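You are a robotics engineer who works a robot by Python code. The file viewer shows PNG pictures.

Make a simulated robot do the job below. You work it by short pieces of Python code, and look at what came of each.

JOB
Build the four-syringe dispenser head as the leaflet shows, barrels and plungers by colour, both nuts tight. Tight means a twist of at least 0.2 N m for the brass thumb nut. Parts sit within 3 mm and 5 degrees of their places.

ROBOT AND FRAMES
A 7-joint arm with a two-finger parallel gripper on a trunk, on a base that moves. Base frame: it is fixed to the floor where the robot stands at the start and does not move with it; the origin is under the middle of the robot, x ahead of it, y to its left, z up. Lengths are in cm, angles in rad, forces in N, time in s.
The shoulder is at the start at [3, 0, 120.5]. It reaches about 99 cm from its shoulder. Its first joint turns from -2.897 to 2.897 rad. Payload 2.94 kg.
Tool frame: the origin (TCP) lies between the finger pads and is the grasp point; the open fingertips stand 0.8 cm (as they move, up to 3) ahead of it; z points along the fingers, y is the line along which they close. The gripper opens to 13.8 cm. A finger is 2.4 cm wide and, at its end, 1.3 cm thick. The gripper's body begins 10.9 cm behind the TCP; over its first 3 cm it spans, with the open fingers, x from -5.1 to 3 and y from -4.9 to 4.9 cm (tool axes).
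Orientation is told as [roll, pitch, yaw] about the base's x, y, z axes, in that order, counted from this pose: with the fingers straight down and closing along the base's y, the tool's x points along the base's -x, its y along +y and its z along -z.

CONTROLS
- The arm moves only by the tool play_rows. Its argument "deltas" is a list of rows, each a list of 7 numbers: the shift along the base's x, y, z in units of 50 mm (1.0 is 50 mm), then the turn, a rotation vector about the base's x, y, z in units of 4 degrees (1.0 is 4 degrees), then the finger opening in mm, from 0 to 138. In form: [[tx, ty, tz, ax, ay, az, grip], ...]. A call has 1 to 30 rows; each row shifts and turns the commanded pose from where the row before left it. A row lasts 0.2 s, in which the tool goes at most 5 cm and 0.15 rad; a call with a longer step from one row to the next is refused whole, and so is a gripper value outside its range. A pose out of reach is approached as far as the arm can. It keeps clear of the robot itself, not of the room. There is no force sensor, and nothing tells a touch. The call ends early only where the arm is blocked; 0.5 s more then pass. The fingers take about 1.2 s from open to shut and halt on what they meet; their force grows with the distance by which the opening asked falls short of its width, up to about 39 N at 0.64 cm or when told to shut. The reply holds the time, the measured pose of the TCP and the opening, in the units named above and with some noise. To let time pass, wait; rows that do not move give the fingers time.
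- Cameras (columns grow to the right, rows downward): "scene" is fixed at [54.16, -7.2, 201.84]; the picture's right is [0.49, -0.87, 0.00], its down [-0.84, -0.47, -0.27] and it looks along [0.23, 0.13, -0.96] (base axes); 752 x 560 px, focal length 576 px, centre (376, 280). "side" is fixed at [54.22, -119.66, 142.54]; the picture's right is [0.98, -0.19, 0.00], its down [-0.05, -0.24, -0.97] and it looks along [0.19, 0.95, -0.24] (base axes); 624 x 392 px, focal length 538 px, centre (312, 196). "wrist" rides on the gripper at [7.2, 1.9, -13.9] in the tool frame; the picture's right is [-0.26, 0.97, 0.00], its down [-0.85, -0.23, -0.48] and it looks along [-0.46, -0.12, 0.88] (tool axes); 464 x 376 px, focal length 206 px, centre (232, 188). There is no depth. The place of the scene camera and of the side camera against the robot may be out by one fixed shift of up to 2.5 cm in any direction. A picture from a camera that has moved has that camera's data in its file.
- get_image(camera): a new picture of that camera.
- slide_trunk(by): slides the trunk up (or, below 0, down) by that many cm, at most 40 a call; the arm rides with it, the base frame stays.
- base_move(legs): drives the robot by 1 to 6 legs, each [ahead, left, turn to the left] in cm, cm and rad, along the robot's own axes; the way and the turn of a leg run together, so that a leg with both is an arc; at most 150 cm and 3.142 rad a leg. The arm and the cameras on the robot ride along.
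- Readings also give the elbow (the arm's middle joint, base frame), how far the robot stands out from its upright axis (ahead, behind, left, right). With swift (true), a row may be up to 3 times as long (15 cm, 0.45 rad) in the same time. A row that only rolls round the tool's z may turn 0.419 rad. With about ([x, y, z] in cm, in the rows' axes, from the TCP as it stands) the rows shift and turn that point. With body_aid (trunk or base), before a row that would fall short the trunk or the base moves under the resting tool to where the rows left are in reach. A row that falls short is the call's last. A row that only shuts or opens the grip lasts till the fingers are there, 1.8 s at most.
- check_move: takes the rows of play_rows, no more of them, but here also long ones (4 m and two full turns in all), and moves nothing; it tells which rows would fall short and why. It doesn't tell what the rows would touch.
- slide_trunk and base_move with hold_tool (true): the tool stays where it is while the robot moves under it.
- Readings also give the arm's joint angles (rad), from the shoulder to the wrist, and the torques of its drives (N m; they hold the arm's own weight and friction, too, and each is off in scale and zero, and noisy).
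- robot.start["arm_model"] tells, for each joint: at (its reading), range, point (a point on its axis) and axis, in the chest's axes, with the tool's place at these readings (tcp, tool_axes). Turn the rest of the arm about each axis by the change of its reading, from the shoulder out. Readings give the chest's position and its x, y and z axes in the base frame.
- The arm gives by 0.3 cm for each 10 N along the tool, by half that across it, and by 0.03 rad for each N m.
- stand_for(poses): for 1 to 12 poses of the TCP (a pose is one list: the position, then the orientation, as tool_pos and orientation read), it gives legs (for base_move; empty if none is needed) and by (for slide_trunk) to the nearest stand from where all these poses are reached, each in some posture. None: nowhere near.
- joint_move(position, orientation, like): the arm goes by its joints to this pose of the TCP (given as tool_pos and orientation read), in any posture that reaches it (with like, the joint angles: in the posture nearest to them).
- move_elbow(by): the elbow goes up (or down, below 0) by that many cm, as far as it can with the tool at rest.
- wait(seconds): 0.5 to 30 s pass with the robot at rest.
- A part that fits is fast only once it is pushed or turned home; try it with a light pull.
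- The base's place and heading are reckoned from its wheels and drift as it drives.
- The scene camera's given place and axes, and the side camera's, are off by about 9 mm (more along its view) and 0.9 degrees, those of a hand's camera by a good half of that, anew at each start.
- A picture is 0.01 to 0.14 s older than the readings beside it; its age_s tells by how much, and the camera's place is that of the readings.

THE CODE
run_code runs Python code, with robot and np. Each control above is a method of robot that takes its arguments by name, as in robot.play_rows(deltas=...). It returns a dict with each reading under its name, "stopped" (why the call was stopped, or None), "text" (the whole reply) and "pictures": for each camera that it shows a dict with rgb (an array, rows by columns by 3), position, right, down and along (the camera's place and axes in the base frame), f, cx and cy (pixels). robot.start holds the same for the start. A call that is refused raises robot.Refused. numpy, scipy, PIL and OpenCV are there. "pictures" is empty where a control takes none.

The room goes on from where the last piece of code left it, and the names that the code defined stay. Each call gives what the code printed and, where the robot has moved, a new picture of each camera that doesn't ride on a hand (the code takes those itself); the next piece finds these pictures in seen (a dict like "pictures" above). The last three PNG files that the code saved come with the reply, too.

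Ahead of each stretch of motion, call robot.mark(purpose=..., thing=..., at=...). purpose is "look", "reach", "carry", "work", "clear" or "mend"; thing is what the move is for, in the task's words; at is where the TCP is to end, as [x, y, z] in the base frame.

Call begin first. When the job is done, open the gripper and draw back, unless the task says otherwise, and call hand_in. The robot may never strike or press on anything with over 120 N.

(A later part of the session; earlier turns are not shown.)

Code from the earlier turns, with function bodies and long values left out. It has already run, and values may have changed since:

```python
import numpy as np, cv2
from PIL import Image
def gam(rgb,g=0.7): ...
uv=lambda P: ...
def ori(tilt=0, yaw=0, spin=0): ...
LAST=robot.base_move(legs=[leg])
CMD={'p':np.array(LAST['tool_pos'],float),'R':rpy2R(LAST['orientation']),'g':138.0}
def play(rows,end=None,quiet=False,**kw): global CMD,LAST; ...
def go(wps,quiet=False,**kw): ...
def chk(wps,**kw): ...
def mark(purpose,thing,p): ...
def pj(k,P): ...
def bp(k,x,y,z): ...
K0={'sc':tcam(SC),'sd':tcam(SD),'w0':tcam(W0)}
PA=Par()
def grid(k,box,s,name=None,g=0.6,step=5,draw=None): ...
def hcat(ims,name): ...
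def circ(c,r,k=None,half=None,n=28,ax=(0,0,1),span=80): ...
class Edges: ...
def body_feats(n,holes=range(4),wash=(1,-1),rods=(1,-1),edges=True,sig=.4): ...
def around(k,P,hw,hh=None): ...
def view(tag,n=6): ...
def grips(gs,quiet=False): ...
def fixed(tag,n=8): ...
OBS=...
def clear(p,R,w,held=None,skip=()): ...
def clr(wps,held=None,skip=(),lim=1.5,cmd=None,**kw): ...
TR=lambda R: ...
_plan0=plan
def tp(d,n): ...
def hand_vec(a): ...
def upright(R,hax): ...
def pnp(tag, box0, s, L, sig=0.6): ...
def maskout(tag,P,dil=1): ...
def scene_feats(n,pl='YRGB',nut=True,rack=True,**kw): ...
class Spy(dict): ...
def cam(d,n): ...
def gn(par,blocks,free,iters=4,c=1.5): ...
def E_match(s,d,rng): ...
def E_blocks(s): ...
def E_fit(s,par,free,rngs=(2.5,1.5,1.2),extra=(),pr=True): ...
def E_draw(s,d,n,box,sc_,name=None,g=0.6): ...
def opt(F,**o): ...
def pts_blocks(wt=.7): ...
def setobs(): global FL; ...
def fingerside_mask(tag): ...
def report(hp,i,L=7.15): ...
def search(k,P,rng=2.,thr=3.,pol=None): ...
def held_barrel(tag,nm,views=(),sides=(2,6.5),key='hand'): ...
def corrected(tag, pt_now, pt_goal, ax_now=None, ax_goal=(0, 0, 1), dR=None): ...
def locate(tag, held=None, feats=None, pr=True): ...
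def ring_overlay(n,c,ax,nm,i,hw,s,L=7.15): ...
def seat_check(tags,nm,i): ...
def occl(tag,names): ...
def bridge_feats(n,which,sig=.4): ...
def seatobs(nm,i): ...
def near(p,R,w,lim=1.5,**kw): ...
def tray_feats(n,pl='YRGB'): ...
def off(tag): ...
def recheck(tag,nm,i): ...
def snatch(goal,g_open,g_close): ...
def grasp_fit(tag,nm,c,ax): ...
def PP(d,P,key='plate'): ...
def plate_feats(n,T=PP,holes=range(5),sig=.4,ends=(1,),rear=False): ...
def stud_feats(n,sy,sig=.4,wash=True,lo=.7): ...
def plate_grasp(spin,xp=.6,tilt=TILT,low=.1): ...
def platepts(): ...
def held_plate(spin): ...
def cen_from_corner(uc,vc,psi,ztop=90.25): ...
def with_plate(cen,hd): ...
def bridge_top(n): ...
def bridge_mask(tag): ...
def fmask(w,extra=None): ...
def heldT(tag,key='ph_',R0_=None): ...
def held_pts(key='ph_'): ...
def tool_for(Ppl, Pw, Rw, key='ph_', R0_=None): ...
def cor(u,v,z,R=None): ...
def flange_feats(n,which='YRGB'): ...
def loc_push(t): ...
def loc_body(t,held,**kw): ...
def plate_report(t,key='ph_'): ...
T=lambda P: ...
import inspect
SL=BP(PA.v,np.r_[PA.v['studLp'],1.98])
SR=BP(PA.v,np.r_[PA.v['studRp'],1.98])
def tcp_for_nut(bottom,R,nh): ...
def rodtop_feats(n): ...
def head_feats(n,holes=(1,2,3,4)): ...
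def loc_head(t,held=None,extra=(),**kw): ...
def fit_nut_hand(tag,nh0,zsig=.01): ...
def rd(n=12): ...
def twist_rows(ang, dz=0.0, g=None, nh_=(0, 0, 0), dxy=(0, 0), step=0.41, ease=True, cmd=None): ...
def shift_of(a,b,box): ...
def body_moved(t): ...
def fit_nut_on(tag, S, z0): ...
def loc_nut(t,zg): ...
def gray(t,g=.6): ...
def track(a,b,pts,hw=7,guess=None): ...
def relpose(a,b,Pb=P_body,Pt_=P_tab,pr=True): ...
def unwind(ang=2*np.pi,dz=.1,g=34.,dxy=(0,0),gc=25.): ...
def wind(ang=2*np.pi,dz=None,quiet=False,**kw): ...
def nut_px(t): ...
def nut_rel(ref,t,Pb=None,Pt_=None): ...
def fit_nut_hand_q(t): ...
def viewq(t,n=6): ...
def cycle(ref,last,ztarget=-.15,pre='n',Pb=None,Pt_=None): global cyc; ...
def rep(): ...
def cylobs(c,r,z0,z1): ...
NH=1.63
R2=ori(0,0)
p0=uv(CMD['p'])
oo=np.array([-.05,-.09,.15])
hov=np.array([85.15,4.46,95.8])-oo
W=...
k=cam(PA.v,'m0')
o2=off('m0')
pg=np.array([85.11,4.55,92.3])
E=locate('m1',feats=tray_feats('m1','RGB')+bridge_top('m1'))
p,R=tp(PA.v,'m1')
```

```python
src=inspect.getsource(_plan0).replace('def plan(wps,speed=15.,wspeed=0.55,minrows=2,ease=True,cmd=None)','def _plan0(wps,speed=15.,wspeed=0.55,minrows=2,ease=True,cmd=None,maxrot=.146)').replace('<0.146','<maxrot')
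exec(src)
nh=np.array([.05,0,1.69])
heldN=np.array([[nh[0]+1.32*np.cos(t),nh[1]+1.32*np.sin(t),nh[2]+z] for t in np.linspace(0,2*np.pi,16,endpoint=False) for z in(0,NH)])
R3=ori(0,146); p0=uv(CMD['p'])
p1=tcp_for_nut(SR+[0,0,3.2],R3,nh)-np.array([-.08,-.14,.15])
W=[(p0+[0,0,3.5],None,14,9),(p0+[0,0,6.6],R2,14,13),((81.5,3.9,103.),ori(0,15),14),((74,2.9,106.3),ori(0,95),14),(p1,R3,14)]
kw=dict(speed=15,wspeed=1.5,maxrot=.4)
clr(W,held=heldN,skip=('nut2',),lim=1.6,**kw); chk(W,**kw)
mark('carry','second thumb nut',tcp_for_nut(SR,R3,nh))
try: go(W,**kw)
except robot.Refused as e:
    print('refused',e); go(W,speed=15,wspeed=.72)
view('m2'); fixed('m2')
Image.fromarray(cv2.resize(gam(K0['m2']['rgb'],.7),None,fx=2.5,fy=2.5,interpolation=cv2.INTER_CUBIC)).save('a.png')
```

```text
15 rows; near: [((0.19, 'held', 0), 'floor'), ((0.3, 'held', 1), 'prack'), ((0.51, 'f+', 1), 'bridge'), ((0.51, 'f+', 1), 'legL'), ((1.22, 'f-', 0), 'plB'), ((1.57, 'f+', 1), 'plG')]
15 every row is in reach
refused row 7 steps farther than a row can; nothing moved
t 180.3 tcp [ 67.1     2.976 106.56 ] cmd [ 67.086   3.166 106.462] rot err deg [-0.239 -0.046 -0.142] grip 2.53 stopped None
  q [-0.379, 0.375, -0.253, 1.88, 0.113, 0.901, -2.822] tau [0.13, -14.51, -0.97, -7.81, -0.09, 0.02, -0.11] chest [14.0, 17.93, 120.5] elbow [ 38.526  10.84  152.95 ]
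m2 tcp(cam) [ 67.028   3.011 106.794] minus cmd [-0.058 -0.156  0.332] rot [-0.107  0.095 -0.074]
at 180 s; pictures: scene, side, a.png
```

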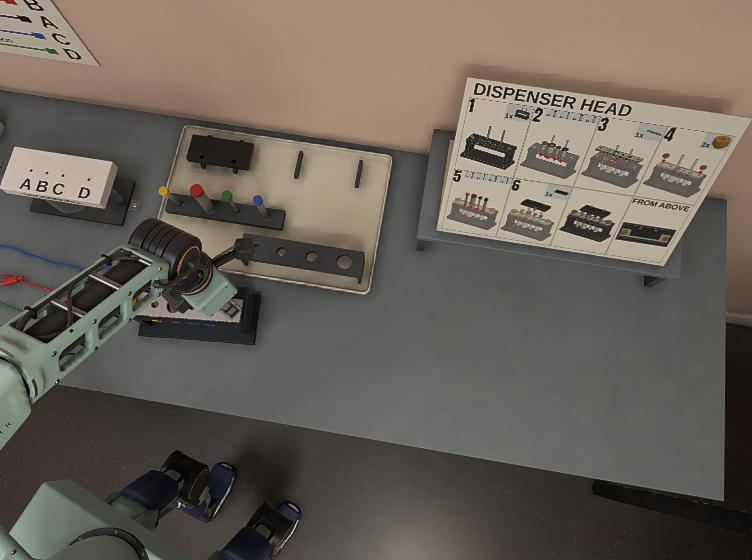

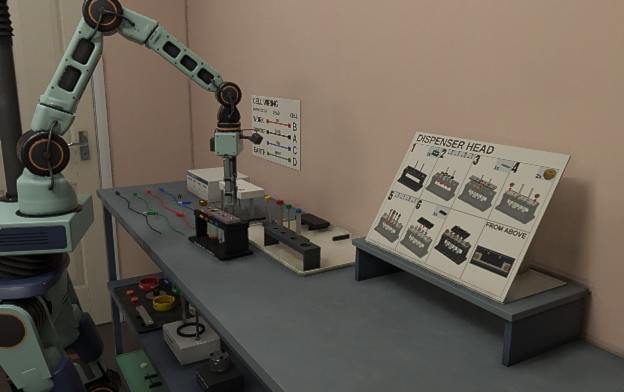

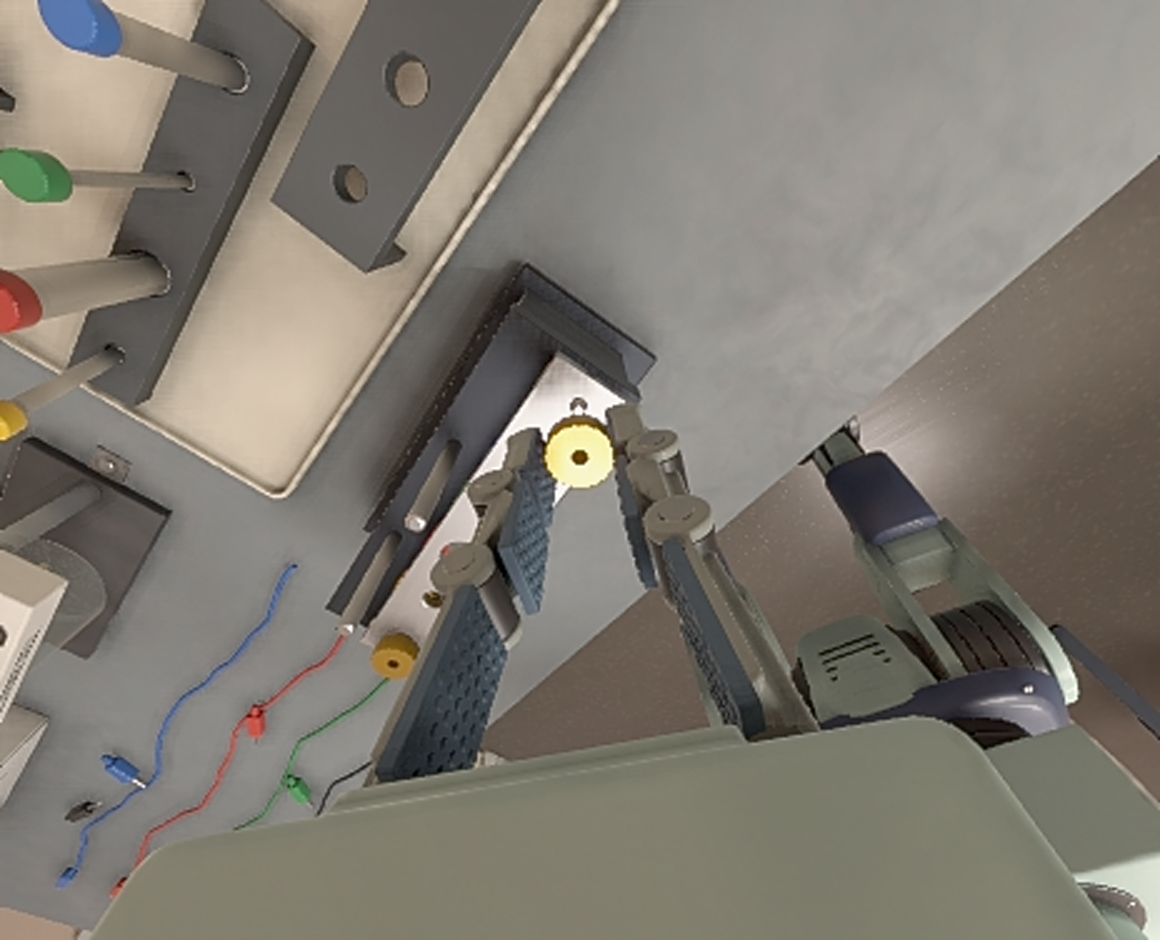

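```python
t='m2'
E=locate(t,heldN,feats=tray_feats(t,'RGB')+bridge_top(t)+plate_feats(t,holes=(),ends=(1,-1))+body_feats(t,holes=(),wash=()))
nh=fit_nut_hand(t,nh)
p,R=tp(PA.v,t); print(p,off(t),'nut bottom - stud top',p+R@(nh+[0,0,NH])-SR)
k=cam(PA.v,t)
PA.add('tmp',np.r_[SR[:2],99.40],[.2,.2,.01])
Edges([(t,lambda d,k:circ(d['tmp'],.36,k,'near',20,span=100),.3)]).fit(PA,['tmp'],rngs=(1.5,1.,.8)); print('hole-SR',PA.v['tmp']-SR)
dr=[(pj(k,circ(SR,.25,n=12)),(255,0,0)),(pj(k,circ(SR-[0,0,.69],.339,n=12)),(0,200,0)),(pj(k,circ(p+R@nh,1.24,n=30)),(255,0,0)),(pj(k,circ(p+R@nh,.29,n=12)),(255,0,0))]
hcat([grid(k,around(k,SR,20,36),14,g=1,draw=dr),grid(k,around(k,SR,20,36),14,g=1)],'a.png')
E.draw(PA.v,t,(110,90,290,290),5,'b.png');
```

```text
edges 255 median |r|/sig 0.32
   e_m2 [-0.042 -0.1    0.07   0.    -0.002 -0.   ] +- [0.021 0.027 0.024 0.001 0.001 0.   ]
edges 26 median |r|/sig 0.36
   nh [0.096 0.027 1.689] +- [0.01 0.01 0.01]
[ 67.01    2.918 106.858] [-0.077 -0.248  0.397] nut bottom - stud top [ 0.026 -0.16   3.447]
edges 10 median |r|/sig 0.38
   tmp [66.996  3.03  99.4  ] +- [0.017 0.017 0.01 ]
hole-SR [-0.052  0.031 -0.692]
at 180 s; pictures: a.png, b.png
```

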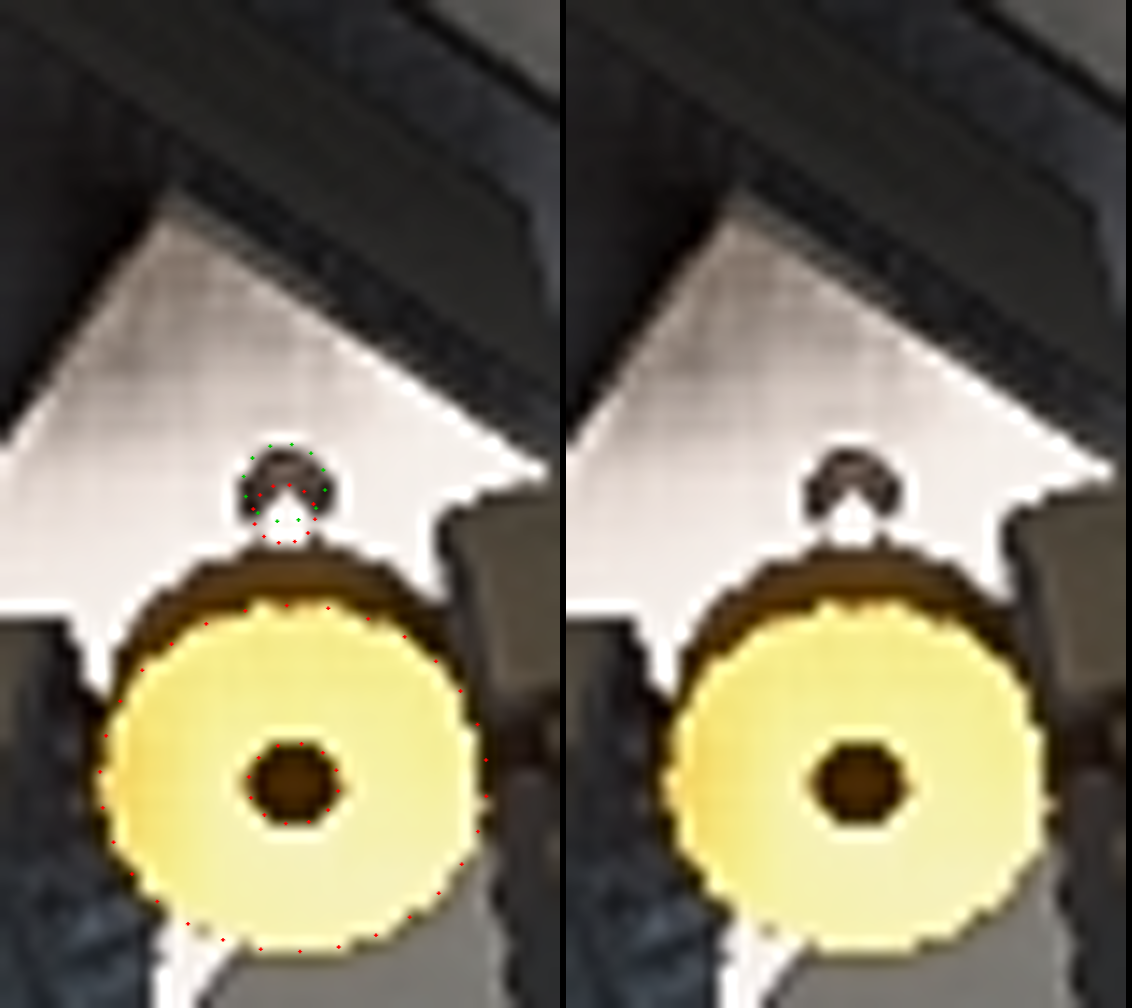

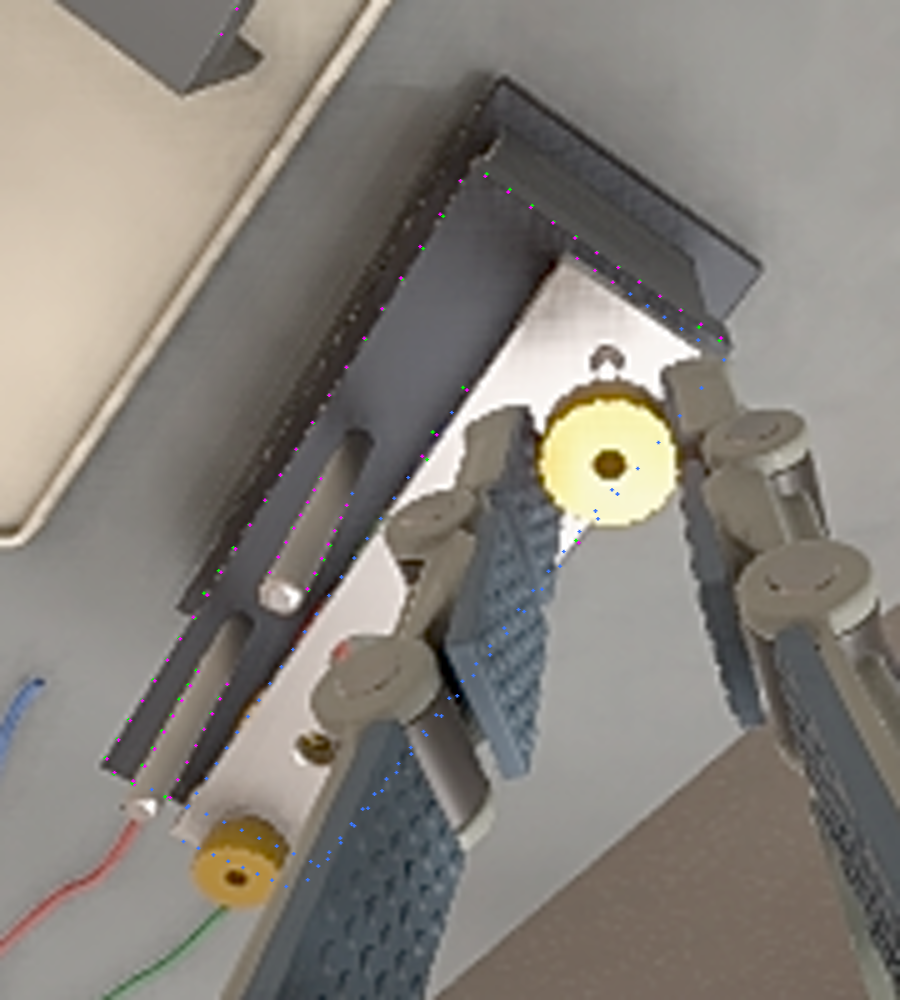

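```python
SR2=SR+[-.03,.02,0]
p,R=tp(PA.v,'m2')
pc,Rc=corrected('m2',p+R@(nh+[0,0,NH]),SR2+[0,0,-.16])
print(pc)
go([(pc+[0,0,.9],Rc,14),(pc,Rc,14,2.5)],speed=7)
t='m3'; view(t)
E=locate(t,heldN,feats=tray_feats(t,'RGB')+bridge_top(t)+plate_feats(t,holes=(),ends=(1,-1))+body_feats(t,holes=(),wash=()))
nh3=fit_nut_hand(t,nh)
p,R=tp(PA.v,t); print(p,off(t),'nut bottom - stud top',p+R@(nh3+[0,0,NH])-SR2)
Image.fromarray(cv2.resize(gam(K0[t]['rgb'],.8),None,fx=2.5,fy=2.5,interpolation=cv2.INTER_CUBIC)).save('a.png')
```

```text
[ 67.031   3.347 102.854]
t 181.6 tcp [ 66.843   3.176 102.98 ] cmd [ 67.031   3.347 102.854] rot err deg [-0.239 -0.046 -0.142] grip 2.53 stopped None
  q [-0.365, 0.429, -0.234, 1.915, 0.129, 0.81, -2.831] tau [-1.07, -13.07, 0.87, -6.24, 0.34, 0.1, -0.07] chest [14.05, 17.91, 120.5] elbow [ 40.045  10.276 152.04 ]
m3 tcp(cam) [ 67.058   3.186 103.293] minus cmd [ 0.027 -0.161  0.438] rot [-0.1   -0.045 -0.182]
edges 192 median |r|/sig 0.35
   e_m3 [-0.105 -0.154  0.027  0.    -0.     0.   ] +- [0.018 0.024 0.023 0.001 0.001 0.   ]
edges 26 median |r|/sig 0.31
   nh [0.1   0.029 1.689] +- [0.01 0.01 0.01]
[ 66.959   3.036 103.318] [-0.072 -0.311  0.464] nut bottom - stud top [ 0.012 -0.068 -0.092]
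at 182 s; pictures: scene, side, a.png
```

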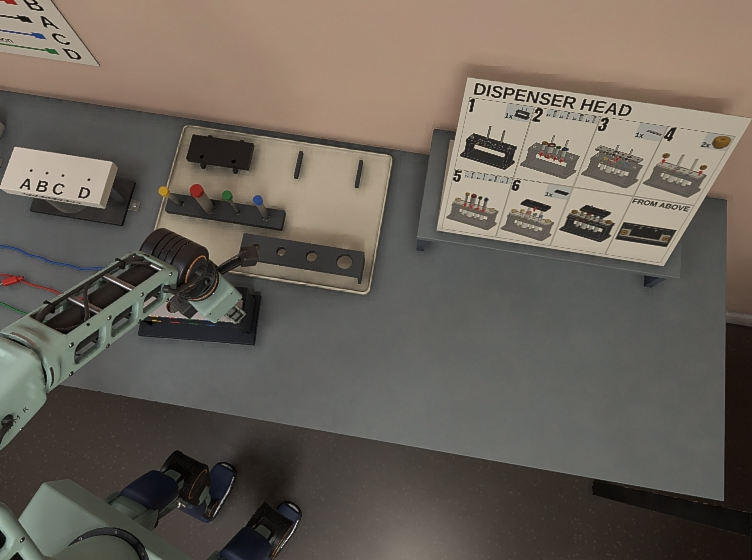

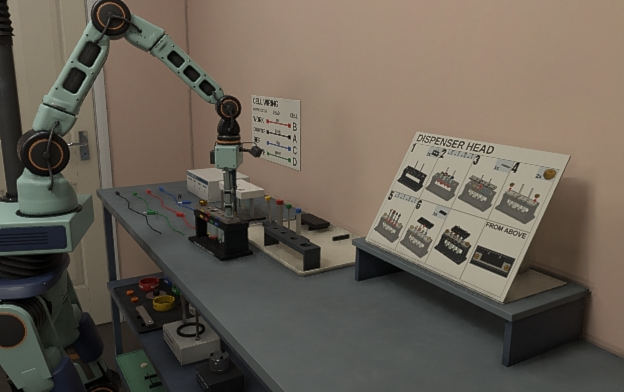

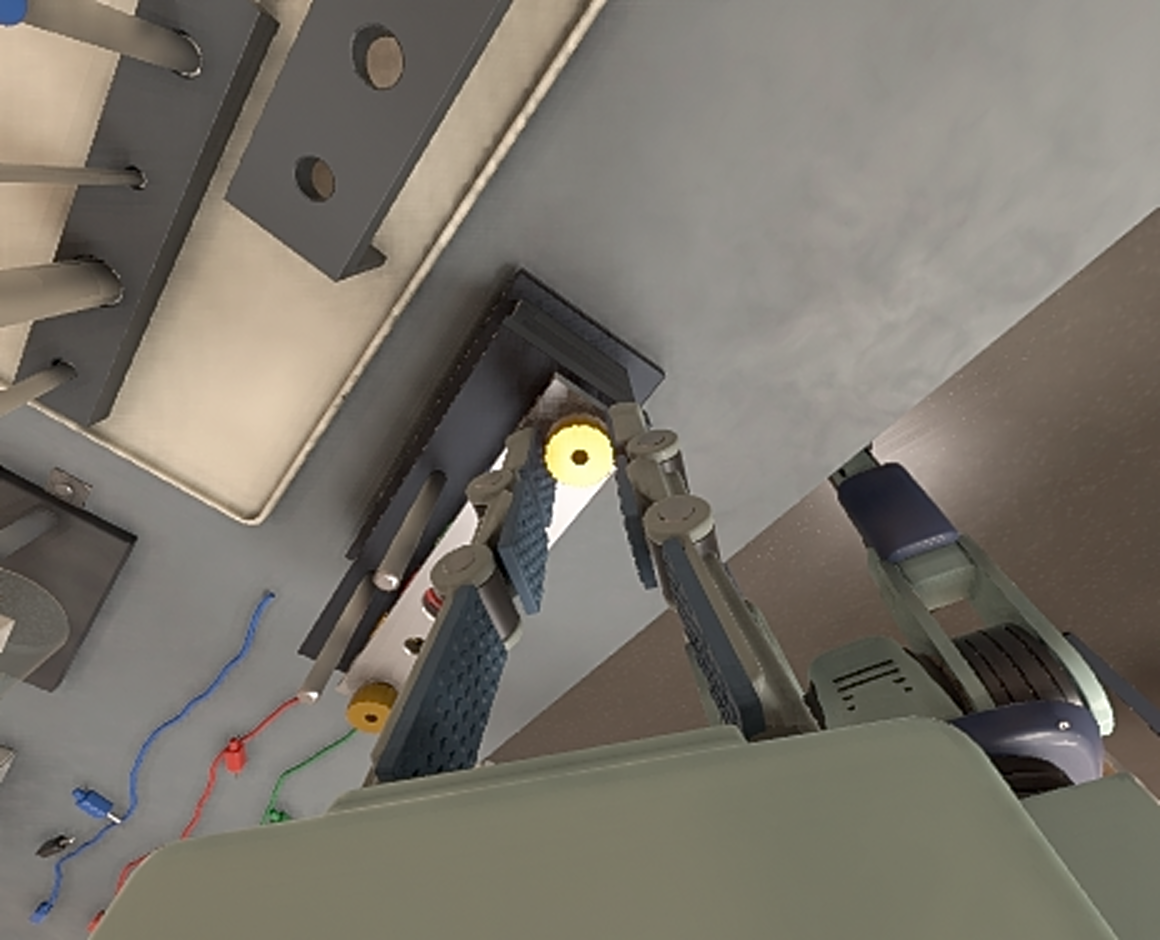

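```python
k3=cam(PA.v,'m3')
Pb2=np.array([bp(k3,x/2.5,y/2.5,z) for x,y,z in[(520,270,89.4),(663,374,89.4),(503,322,98.1),(300,653,98.1),(386,580,105.1),(308,695,105.1),(371,716,101.1),(348,556,89.4)]])
Pt2=np.array([bp(k3,x/2.5,y/2.5,z) for x,y,z in[(378,57,94.77),(315,179,94.77),(227,199,94.77),(338,280,94.77),(255,522,89.5),(269,596,88.7),(235,755,89),(92,803,89),(135,538,89),(68,487,89.2),(140,178,90.4),(105,422,89.5),(55,847,89),(192,55,90.4),(384,260,88.9)]])
mark('work','second thumb nut',uv(CMD['p'])+[0,0,-.45])
rows,end=twist_rows(2*np.pi,dz=-.09,nh_=nh3,dxy=(0,-.05)); play(rows,end)
viewq('mb1'); d,tb=relpose('m3','mb1',Pb2,Pt2); print(nut_rel('m3','mb1',Pb2,Pt2), fit_nut_hand_q('m3'))
fixed('n9'); body_moved('n9')
```

```text
t 185.4 tcp [ 66.808   3.051 102.92 ] cmd [ 67.031   3.297 102.764] rot err deg [-0.415 -0.412  0.202] grip 2.53 stopped None
  q [-1.14, 1.087, -1.477, 1.922, 1.138, 1.323, 2.679] tau [-0.36, -12.61, -5.12, -3.38, 0.08, 0.43, -0.12] chest [14.02, 17.91, 120.54] elbow [ 47.084  31.648 136.68 ]
m3 -> mb1 n 22 d tcp [-0.018  0.007 -0.094] cam [-0.021  0.117 -0.045] +- [0.01  0.007 0.008] rot [-0.163 -0.324  0.733] rms 0.0959893705690237
(-0.066, array([-0.02,  0.01, -0.09]), array([0.19, 0.05, 1.5 ])) [0.187 0.055 1.5  ]
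sc right (array([-0.08,  0.32], dtype=float32), 0.943) sc left (array([ 0.16, -0.55], dtype=float32), 0.975) sd (array([-0.13, -0.2 ], dtype=float32), 0.989)
at 185 s; pictures: scene, side
```

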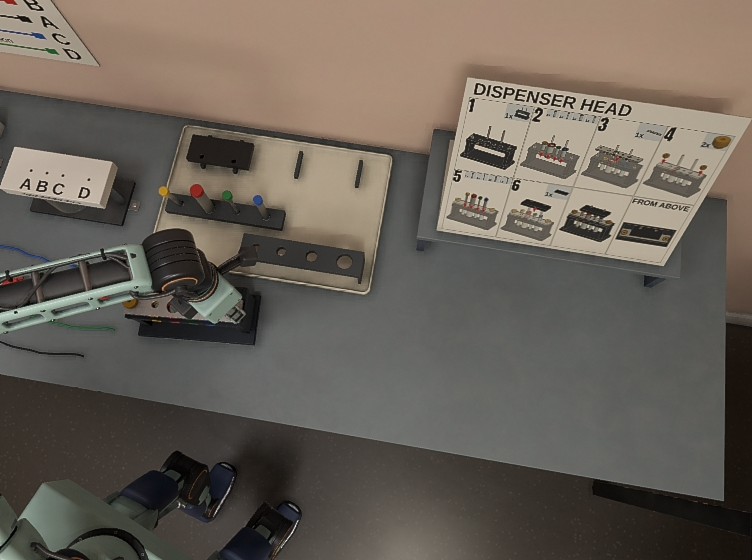

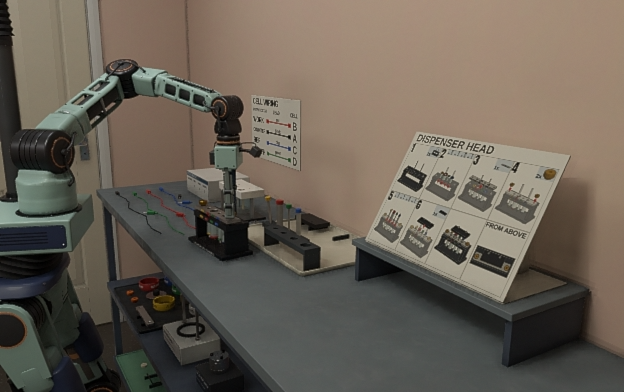

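```python
e_=CMD['R']@np.array([nh3[0],nh3[1],0]); e_[2]=0
last=nut_rel('m3','mb1',Pb2,Pt2); cyc=1
def cycle2(last,dxy=(0,0),zt=-.3,dzmax=.3,gc=22.5):
    global cyc
    cyc+=1
    unwind(dz=float(np.clip(zt-last[1][2],-.15,dzmax)),dxy=dxy,gc=gc); viewq(f'ma{cyc}'); b=nut_rel('m3',f'ma{cyc}',Pb2,Pt2); print(cyc,'before',b)
    wind(dz=-.08); viewq(f'mb{cyc}'); a=nut_rel('m3',f'mb{cyc}',Pb2,Pt2); print(cyc,'after',a)
    return a
for i in range(3):
    prev=last; last=cycle2(last,dxy=uv(e_)[:2] if i==0 else (0,0),zt=-.2 if i==0 else -.3)
    if LAST['joint torques'][6]>0.02 or prev[0]-last[0]<.03: print('stop: torque/height'); break
Image.fromarray(cv2.resize(gam(K0[f'mb{cyc}']['rgb'],.8),None,fx=2.5,fy=2.5,interpolation=cv2.INTER_CUBIC)).save('a.png')
```

```text
t 190.4 tcp [ 66.954   3.072 102.57 ] cmd [ 67.097   3.217 102.654] rot err deg [-0.3    0.272 -0.084] grip 2.53 stopped None
  q [-0.358, 0.438, -0.223, 1.918, 0.122, 0.799, -2.824] tau [-0.06, -15.65, -0.78, -7.09, 0.07, -0.08, -0.24] chest [14.07, 17.92, 120.49] elbow [ 40.043  10.33  151.79 ]
2 before (-0.109, array([ 0.  ,  0.01, -0.52]), array([-0. ,  0. ,  1.5]))
t 194.2 tcp [ 66.87    3.103 102.56 ] cmd [ 67.097   3.217 102.574] rot err deg [-0.002 -0.207 -0.428] grip 2.53 stopped None
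  q [-1.133, 1.091, -1.47, 1.922, 1.145, 1.325, 2.686] tau [-2.3, -15.8, -8.48, -5.99, 0.84, 0.81, -0.15] chest [13.96, 17.99, 120.47] elbow [ 47.391  31.323 136.84 ]
2 after (-0.207, array([ 0.01, -0.01, -0.58]), array([-0.01, -0.  ,  1.5 ]))
t 199.2 tcp [ 66.853   3.056 102.81 ] cmd [ 67.097   3.217 102.854] rot err deg [-0.412  0.209 -0.142] grip 2.53 stopped None
  q [-0.384, 0.438, -0.255, 1.915, 0.138, 0.81, -2.838] tau [-1.14, -15.32, -0.5, -8.51, 0.43, -0.52, -0.06] chest [13.97, 17.96, 120.43] elbow [ 40.299  10.769 151.71 ]
3 before (-0.207, array([-0.01,  0.04, -0.27]), array([0.19, 0.05, 1.5 ]))
t 202.9 tcp [ 66.847   3.1   102.75 ] cmd [ 67.097   3.217 102.774] rot err deg [-0.031  0.159 -0.199] grip 2.53 stopped None
  q [-1.131, 1.091, -1.475, 1.913, 1.138, 1.335, 2.688] tau [-0.5, -15.05, -8.85, -6.01, 0.78, -0.28, -0.08] chest [13.99, 17.95, 120.38] elbow [ 47.092  31.261 136.82 ]
3 after (-0.302, array([-0.01,  0.01, -0.33]), array([0.19, 0.05, 1.5 ]))
t 207.9 tcp [ 66.891   3.074 102.79 ] cmd [ 67.097   3.217 102.804] rot err deg [-0.095  0.064 -0.084] grip 2.53 stopped None
  q [-0.363, 0.436, -0.236, 1.913, 0.134, 0.808, -2.838] tau [0.27, -15.96, -0.19, -6.97, -0.15, -0.07, -0.23] chest [14.0, 17.98, 120.45] elbow [ 40.397  10.19  151.85 ]
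4 before (-0.316, array([ 0.04, -0.02, -0.3 ]), array([0.16, 0.06, 1.5 ]))
t 211.7 tcp [ 66.878   3.068 102.74 ] cmd [ 67.097   3.217 102.724] rot err deg [-0.064 -0.095 -0.084] grip 2.6 stopped None
  q [-1.134, 1.098, -1.478, 1.918, 1.148, 1.333, 2.679] tau [-1.04, -15.04, -7.17, -4.94, 0.67, 0.88, 0.02] chest [14.11, 17.96, 120.59] elbow [ 47.131  31.428 136.72 ]
4 after (-0.397, array([ 0.04, -0.03, -0.34]), array([0.17, 0.05, 1.5 ]))
at 212 s; pictures: scene, side, a.png
```

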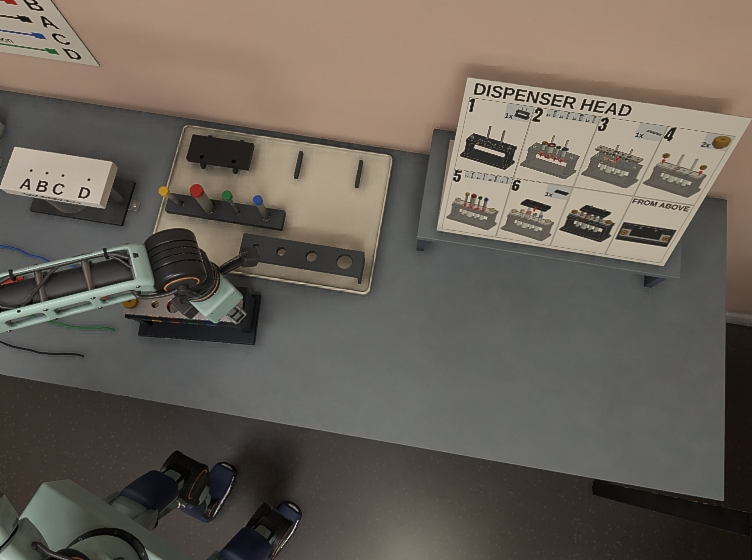

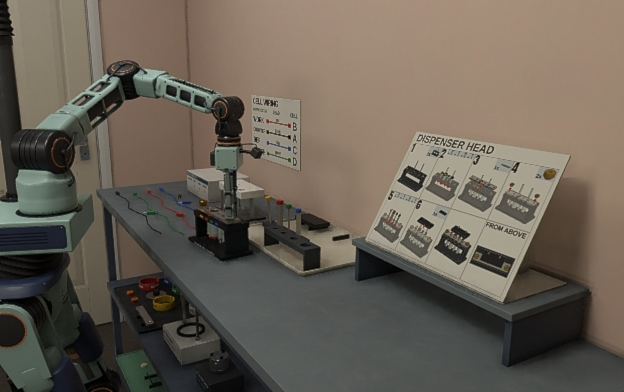

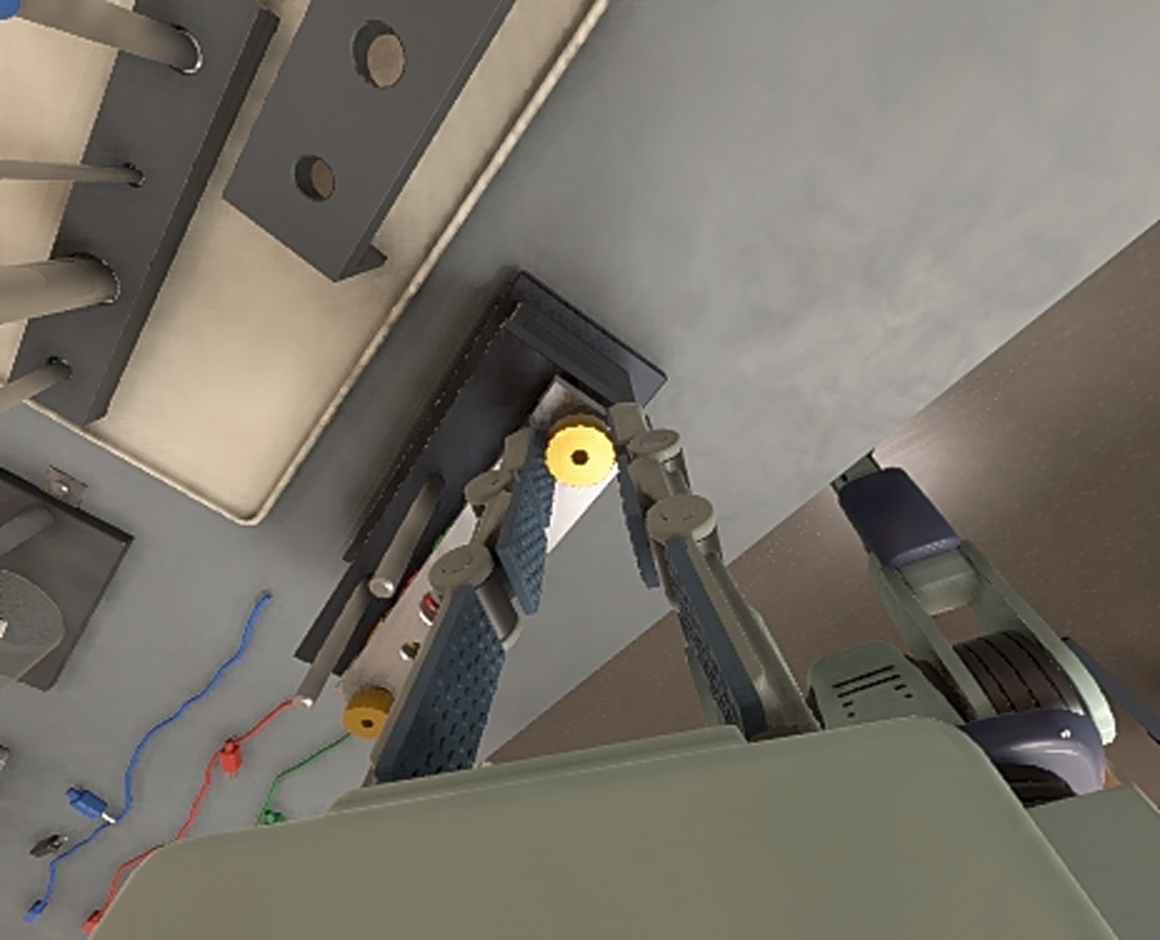

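```python
OBS['nut2']=cylobs(SR2,1.32,99.4,101.15)
HOLE={nm:PA.v['s'+nm][:2].copy() for nm in 'YRGB'}; HR={nm:PA.v['pd'+nm][0] for nm in 'YRGB'}
ZH=98.112+3.8
for nm in 'YRGB': OBS['in'+nm]=cylobs(HOLE[nm],HR[nm],99.4,ZH)
for nm in 'YRGB':
    print(nm)
    w=2*HR[nm]+.6
    for yaw in range(0,180,15):
        R=TR(ori(0,yaw+5.3)); p=np.r_[HOLE[nm],ZH-1.0+2.85]
        c=clear(p,R,w,skip=('in'+nm,'plate','body','flY','flR','flG','flB','studL','studR'))
        print('  ',yaw,[(n,round(float(v[0]),2)) for n,v in sorted(c.items(),key=lambda x:x[1][0]) if v[0]<.7])
for nm in 'YRGB': del OBS['in'+nm]
k=K0['sc_m0']; 
src_=np.float32([[469,79],[760,121],[664,266],[438,231]]); Hh=cv2.getPerspectiveTransform(src_,np.float32([[0,0],[1500,0],[1500,1000],[0,1000]]))
Image.fromarray(cv2.warpPerspective(gam(k['rgb'],.8),Hh,(1500,1000),flags=cv2.INTER_CUBIC)).save('a.png')
grid(K0['sd_m0'],(365,195,545,305),8,'b.png',g=.7);
```

```text
Y
   0 [('inR', -0.3), ('nut1', 0.3)]
   15 [('inR', -0.43), ('nut1', 0.16)]
   30 [('inR', -0.53), ('nut1', 0.04), ('rodL', 0.4)]
   45 [('rodL', -0.06), ('inR', 0.01), ('nut1', 0.42)]
   60 [('rodL', 0.12), ('inR', 0.53)]
   75 [('rodL', 0.07)]
   90 [('rodL', -0.09)]
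   105 []
   120 [('inR', 0.47)]
   135 [('inR', -0.07), ('nut1', 0.4)]
   150 [('inR', -0.56), ('nut1', 0.04)]
   165 [('inR', -0.4), ('nut1', 0.17)]
R
   0 [('inY', -0.3), ('inG', -0.24)]
   15 [('inY', -0.43), ('inG', -0.35)]
   30 [('inG', -0.35), ('inY', -0.32)]
   45 [('inG', 0.33), ('inY', 0.36)]
   60 []
   75 [('rodL', 0.69)]
   90 [('rodL', -0.16)]
   105 [('rodL', -0.27)]
   120 [('rodL', -0.14)]
   135 [('rodL', -0.32), ('inY', 0.28), ('inG', 0.38)]
   150 [('inY', -0.4), ('inG', -0.3), ('rodL', 0.49)]
   165 [('inY', -0.39), ('inG', -0.37)]
G
   0 [('inR', -0.24), ('inB', -0.16)]
   15 [('inR', -0.34), ('inB', -0.26)]
   30 [('inR', -0.49), ('inB', -0.41), ('rodR', 0.4)]
   45 [('rodR', -0.04), ('inR', -0.02), ('inB', 0.16)]
   60 [('rodR', 0.14), ('inR', 0.54), ('inB', 0.66)]
   75 [('rodR', 0.09)]
   90 [('rodR', -0.07)]
   105 []
   120 [('inR', 0.58), ('inB', 0.68)]
   135 [('inR', 0.04), ('inB', 0.19)]
   150 [('inR', -0.48), ('inB', -0.39)]
   165 [('inR', -0.36), ('inB', -0.27)]
B
   0 [('inG', -0.18), ('nut2', 0.61)]
   15 [('inG', -0.27), ('nut2', 0.45)]
   30 [('inG', -0.42), ('nut2', 0.36)]
   45 [('inG', 0.14)]
   60 [('inG', 0.64)]
   75 [('rodR', 0.42)]
   90 [('rodR', -0.26)]
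   105 [('rodR', 0.01)]
   120 [('rodR', -0.06), ('inG', 0.66)]
   135 [('rodR', -0.29), ('inG', 0.17), ('nut2', 0.66)]
   150 [('inG', -0.4), ('nut2', 0.35), ('rodR', 0.55)]
   165 [('inG', -0.29), ('nut2', 0.48)]
at 212 s; pictures: a.png, b.png
```

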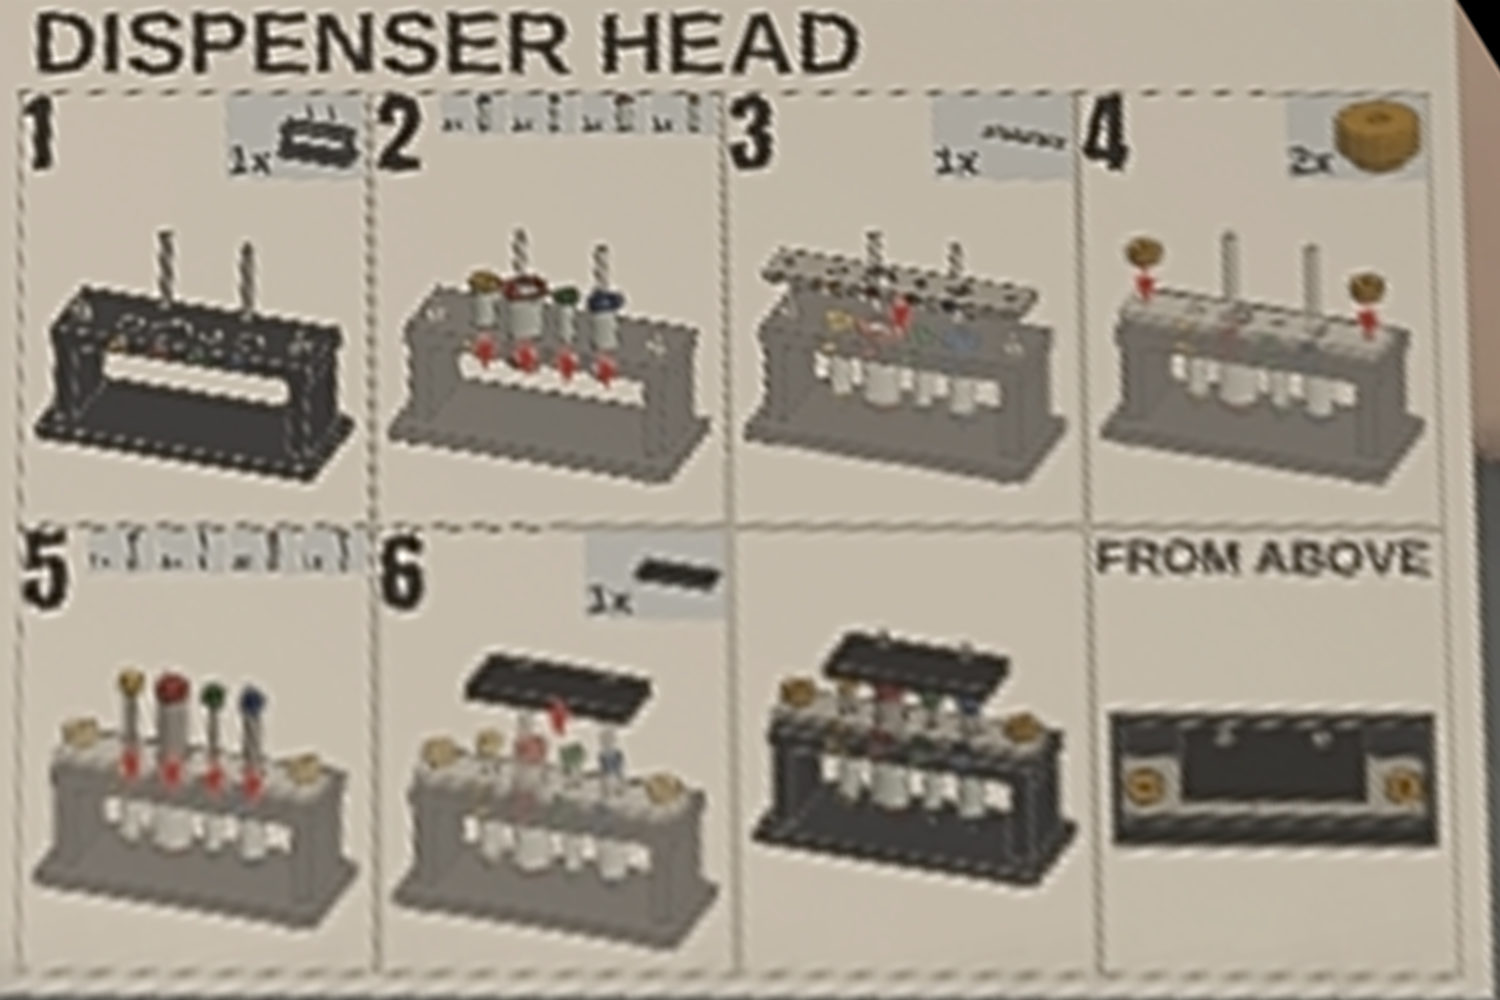

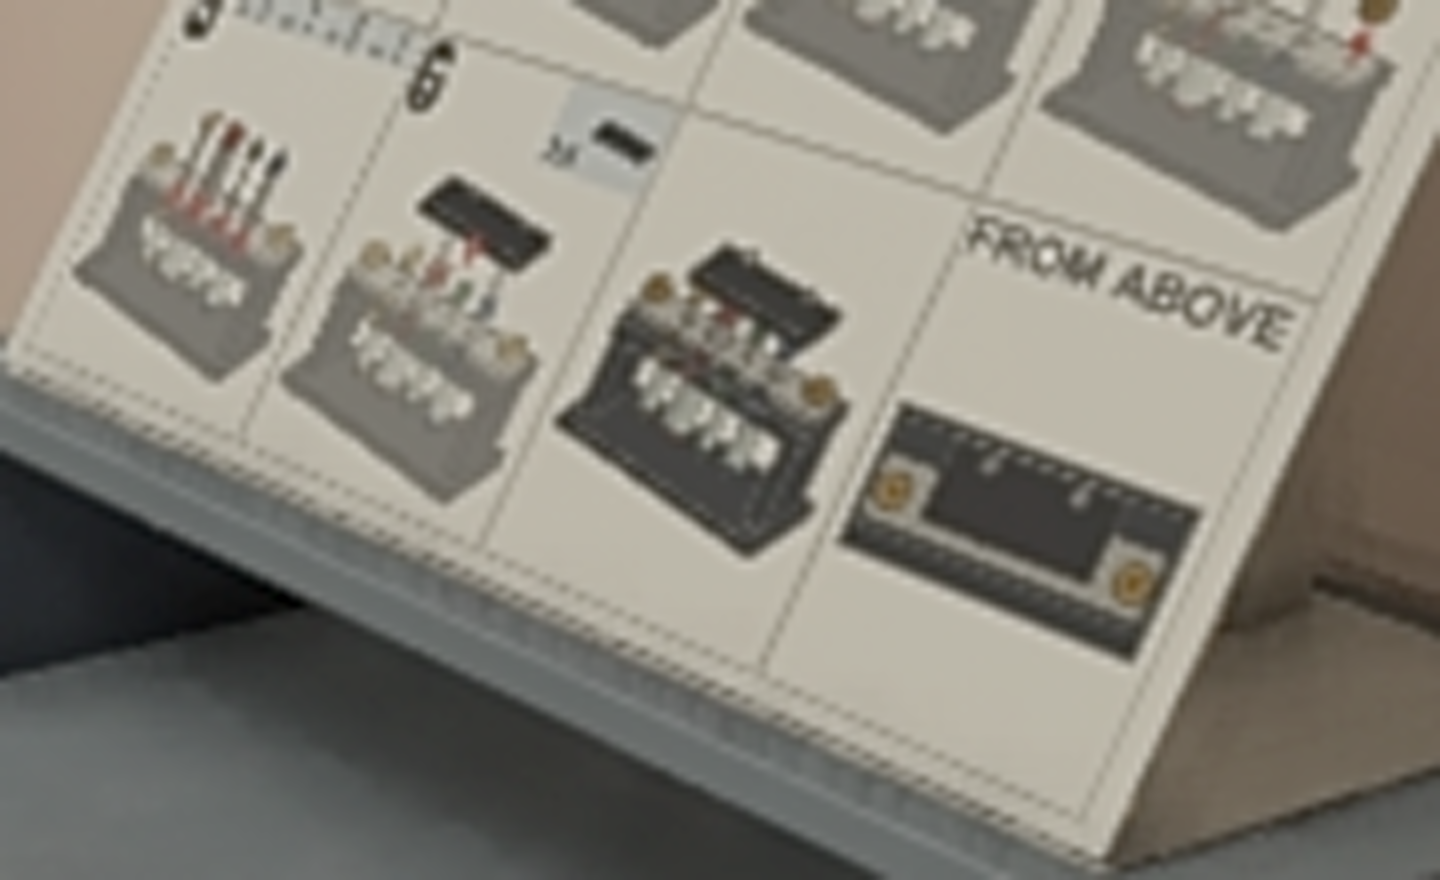

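```python
cyc+=1
unwind(dz=-.05,gc=14.); viewq(f'ma{cyc}'); print(cyc,'before',nut_rel('m3',f'ma{cyc}',Pb2,Pt2))
fixed('m5')
turned=0
for i in range(4):
    r,e=twist_rows(.6,step=.21,dz=-.01); play(r,e,quiet=True); rep(); turned+=.6
    fixed('n9'); s=shift_of('sc_m5','sc_n9',(134,328,175,346)); s2=shift_of('sd_m5','sd_n9',(190,225,258,264)); print('  body',s,s2)
    if LAST['joint torques'][6]>.19 or np.abs(s[0]).max()>1.5: break
print(turned)
```

```text
t 217.1 tcp [ 66.876   3.09  102.78 ] cmd [ 67.097   3.217 102.674] rot err deg [-0.366 -0.03   0.087] grip 2.58 stopped None
  q [-0.384, 0.438, -0.258, 1.918, 0.143, 0.801, -2.847] tau [-0.63, -15.31, -0.32, -7.64, 0.19, -0.18, -0.12] chest [14.11, 17.99, 120.58] elbow [ 40.666  10.901 151.67 ]
5 before (-0.391, array([ 0.03, -0.01, -0.32]), array([0.2 , 0.06, 1.5 ]))
t 218.2 tau [-1.23, -14.83, -0.76, -6.79, 0.59, 0.16, 0.31] q7 -2.323 yaw err 0.26 grip 2.58 tcp [ 66.898   3.092 102.77 ]
  body (array([ 0.  , -0.02], dtype=float32), 1.0) (array([-0.02,  0.03], dtype=float32), 1.0)
0.6
at 218 s; pictures: scene, side
```

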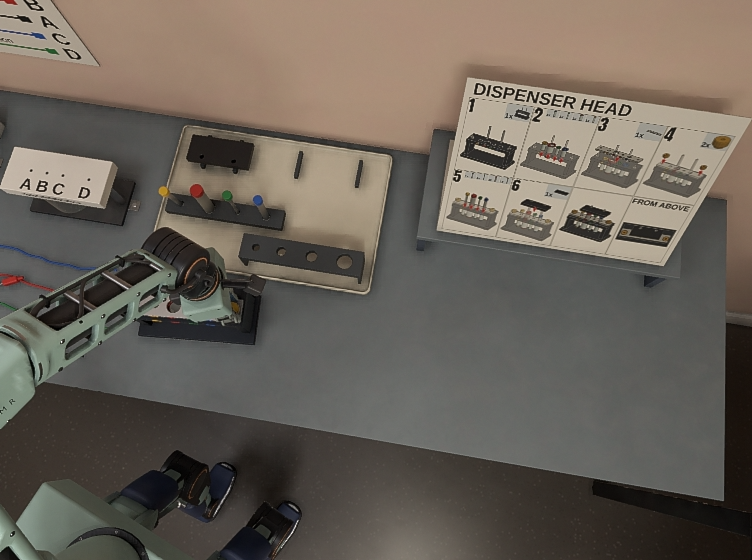

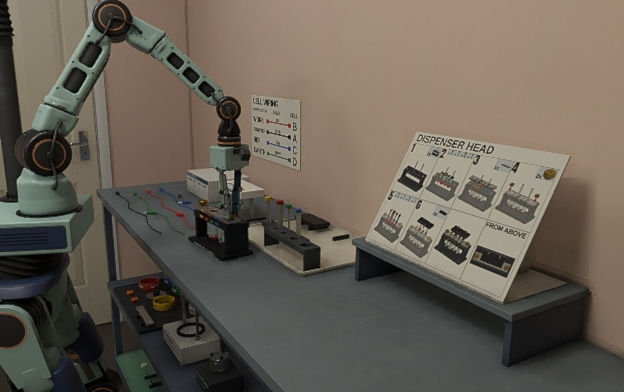

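```python
viewq('m6')
p0=uv(CMD['p']); oo=np.array([-.08,-.2,.3])
RG=ori(0,113)
pl=PA.v['plG'][:3]; hov=pl+[0,0,1.8+2.88]-oo
W=[(p0+[0,0,2.6],None,34),((71,3.5,106.6),RG,34),((85,8.6,106.3),RG,30),(hov,RG,30,9)]
e=dict(CMD); e['g']=34.
clr(W,lim=1.6,cmd=e); chk(W)
mark('clear','second thumb nut',p0+[0,0,2.6])
grips([34],quiet=True); rep()
mark('reach','green plunger',pl+[0,0,1.62])
go(W,speed=15)
view('pg0'); fixed('pg0')
Image.fromarray(cv2.resize(gam(K0['pg0']['rgb'],.6),None,fx=2.5,fy=2.5,interpolation=cv2.INTER_CUBIC)).save('a.png')
k=cam(PA.v,'sd_pg0')
dr=[(pj(k,circ(np.r_[S[:2],101.05],1.3,n=24)),(255,0,0)) for S in(SL,SR2)]+[(pj(k,circ(np.r_[S[:2],99.4],.75,n=12)),(0,255,0)) for S in(SL,SR2)]
hcat([grid(k,(195,192,245,230),14,draw=dr),grid(k,(195,192,245,230),14)],'b.png')
```

```text
12 rows; near: [((0.24, 'f+', 0), 'nut2'), ((0.98, 'f+', 0), 'plate'), ((1.3, 'f+', 0), 'studR'), ((1.58, 'f+', 11), 'plG')]
12 every row is in reach
t 218.7 tau [0.55, -15.06, -1.48, -7.18, -0.05, -0.04, -0.11] q7 -2.313 yaw err -0.26 grip 3.34 tcp [ 66.832   3.116 102.75 ]
t 221.6 tcp [ 88.801   9.493 104.06 ] cmd [ 88.89    9.63  103.925] rot err deg [-0.264 -0.112 -0.144] grip 2.97 stopped None
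  q [-0.454, 1.002, -0.312, 0.866, 0.267, 1.304, -2.105] tau [-0.22, -23.69, -1.84, -8.27, -0.04, -0.08, -0.2] chest [14.0, 17.98, 120.51] elbow [ 54.364  13.213 137.32 ]
pg0 tcp(cam) [ 88.763   9.59  104.26 ] minus cmd [-0.128 -0.039  0.335] rot [-0.189 -0.154 -0.2  ]
at 222 s; pictures: scene, side, a.png, b.png
```

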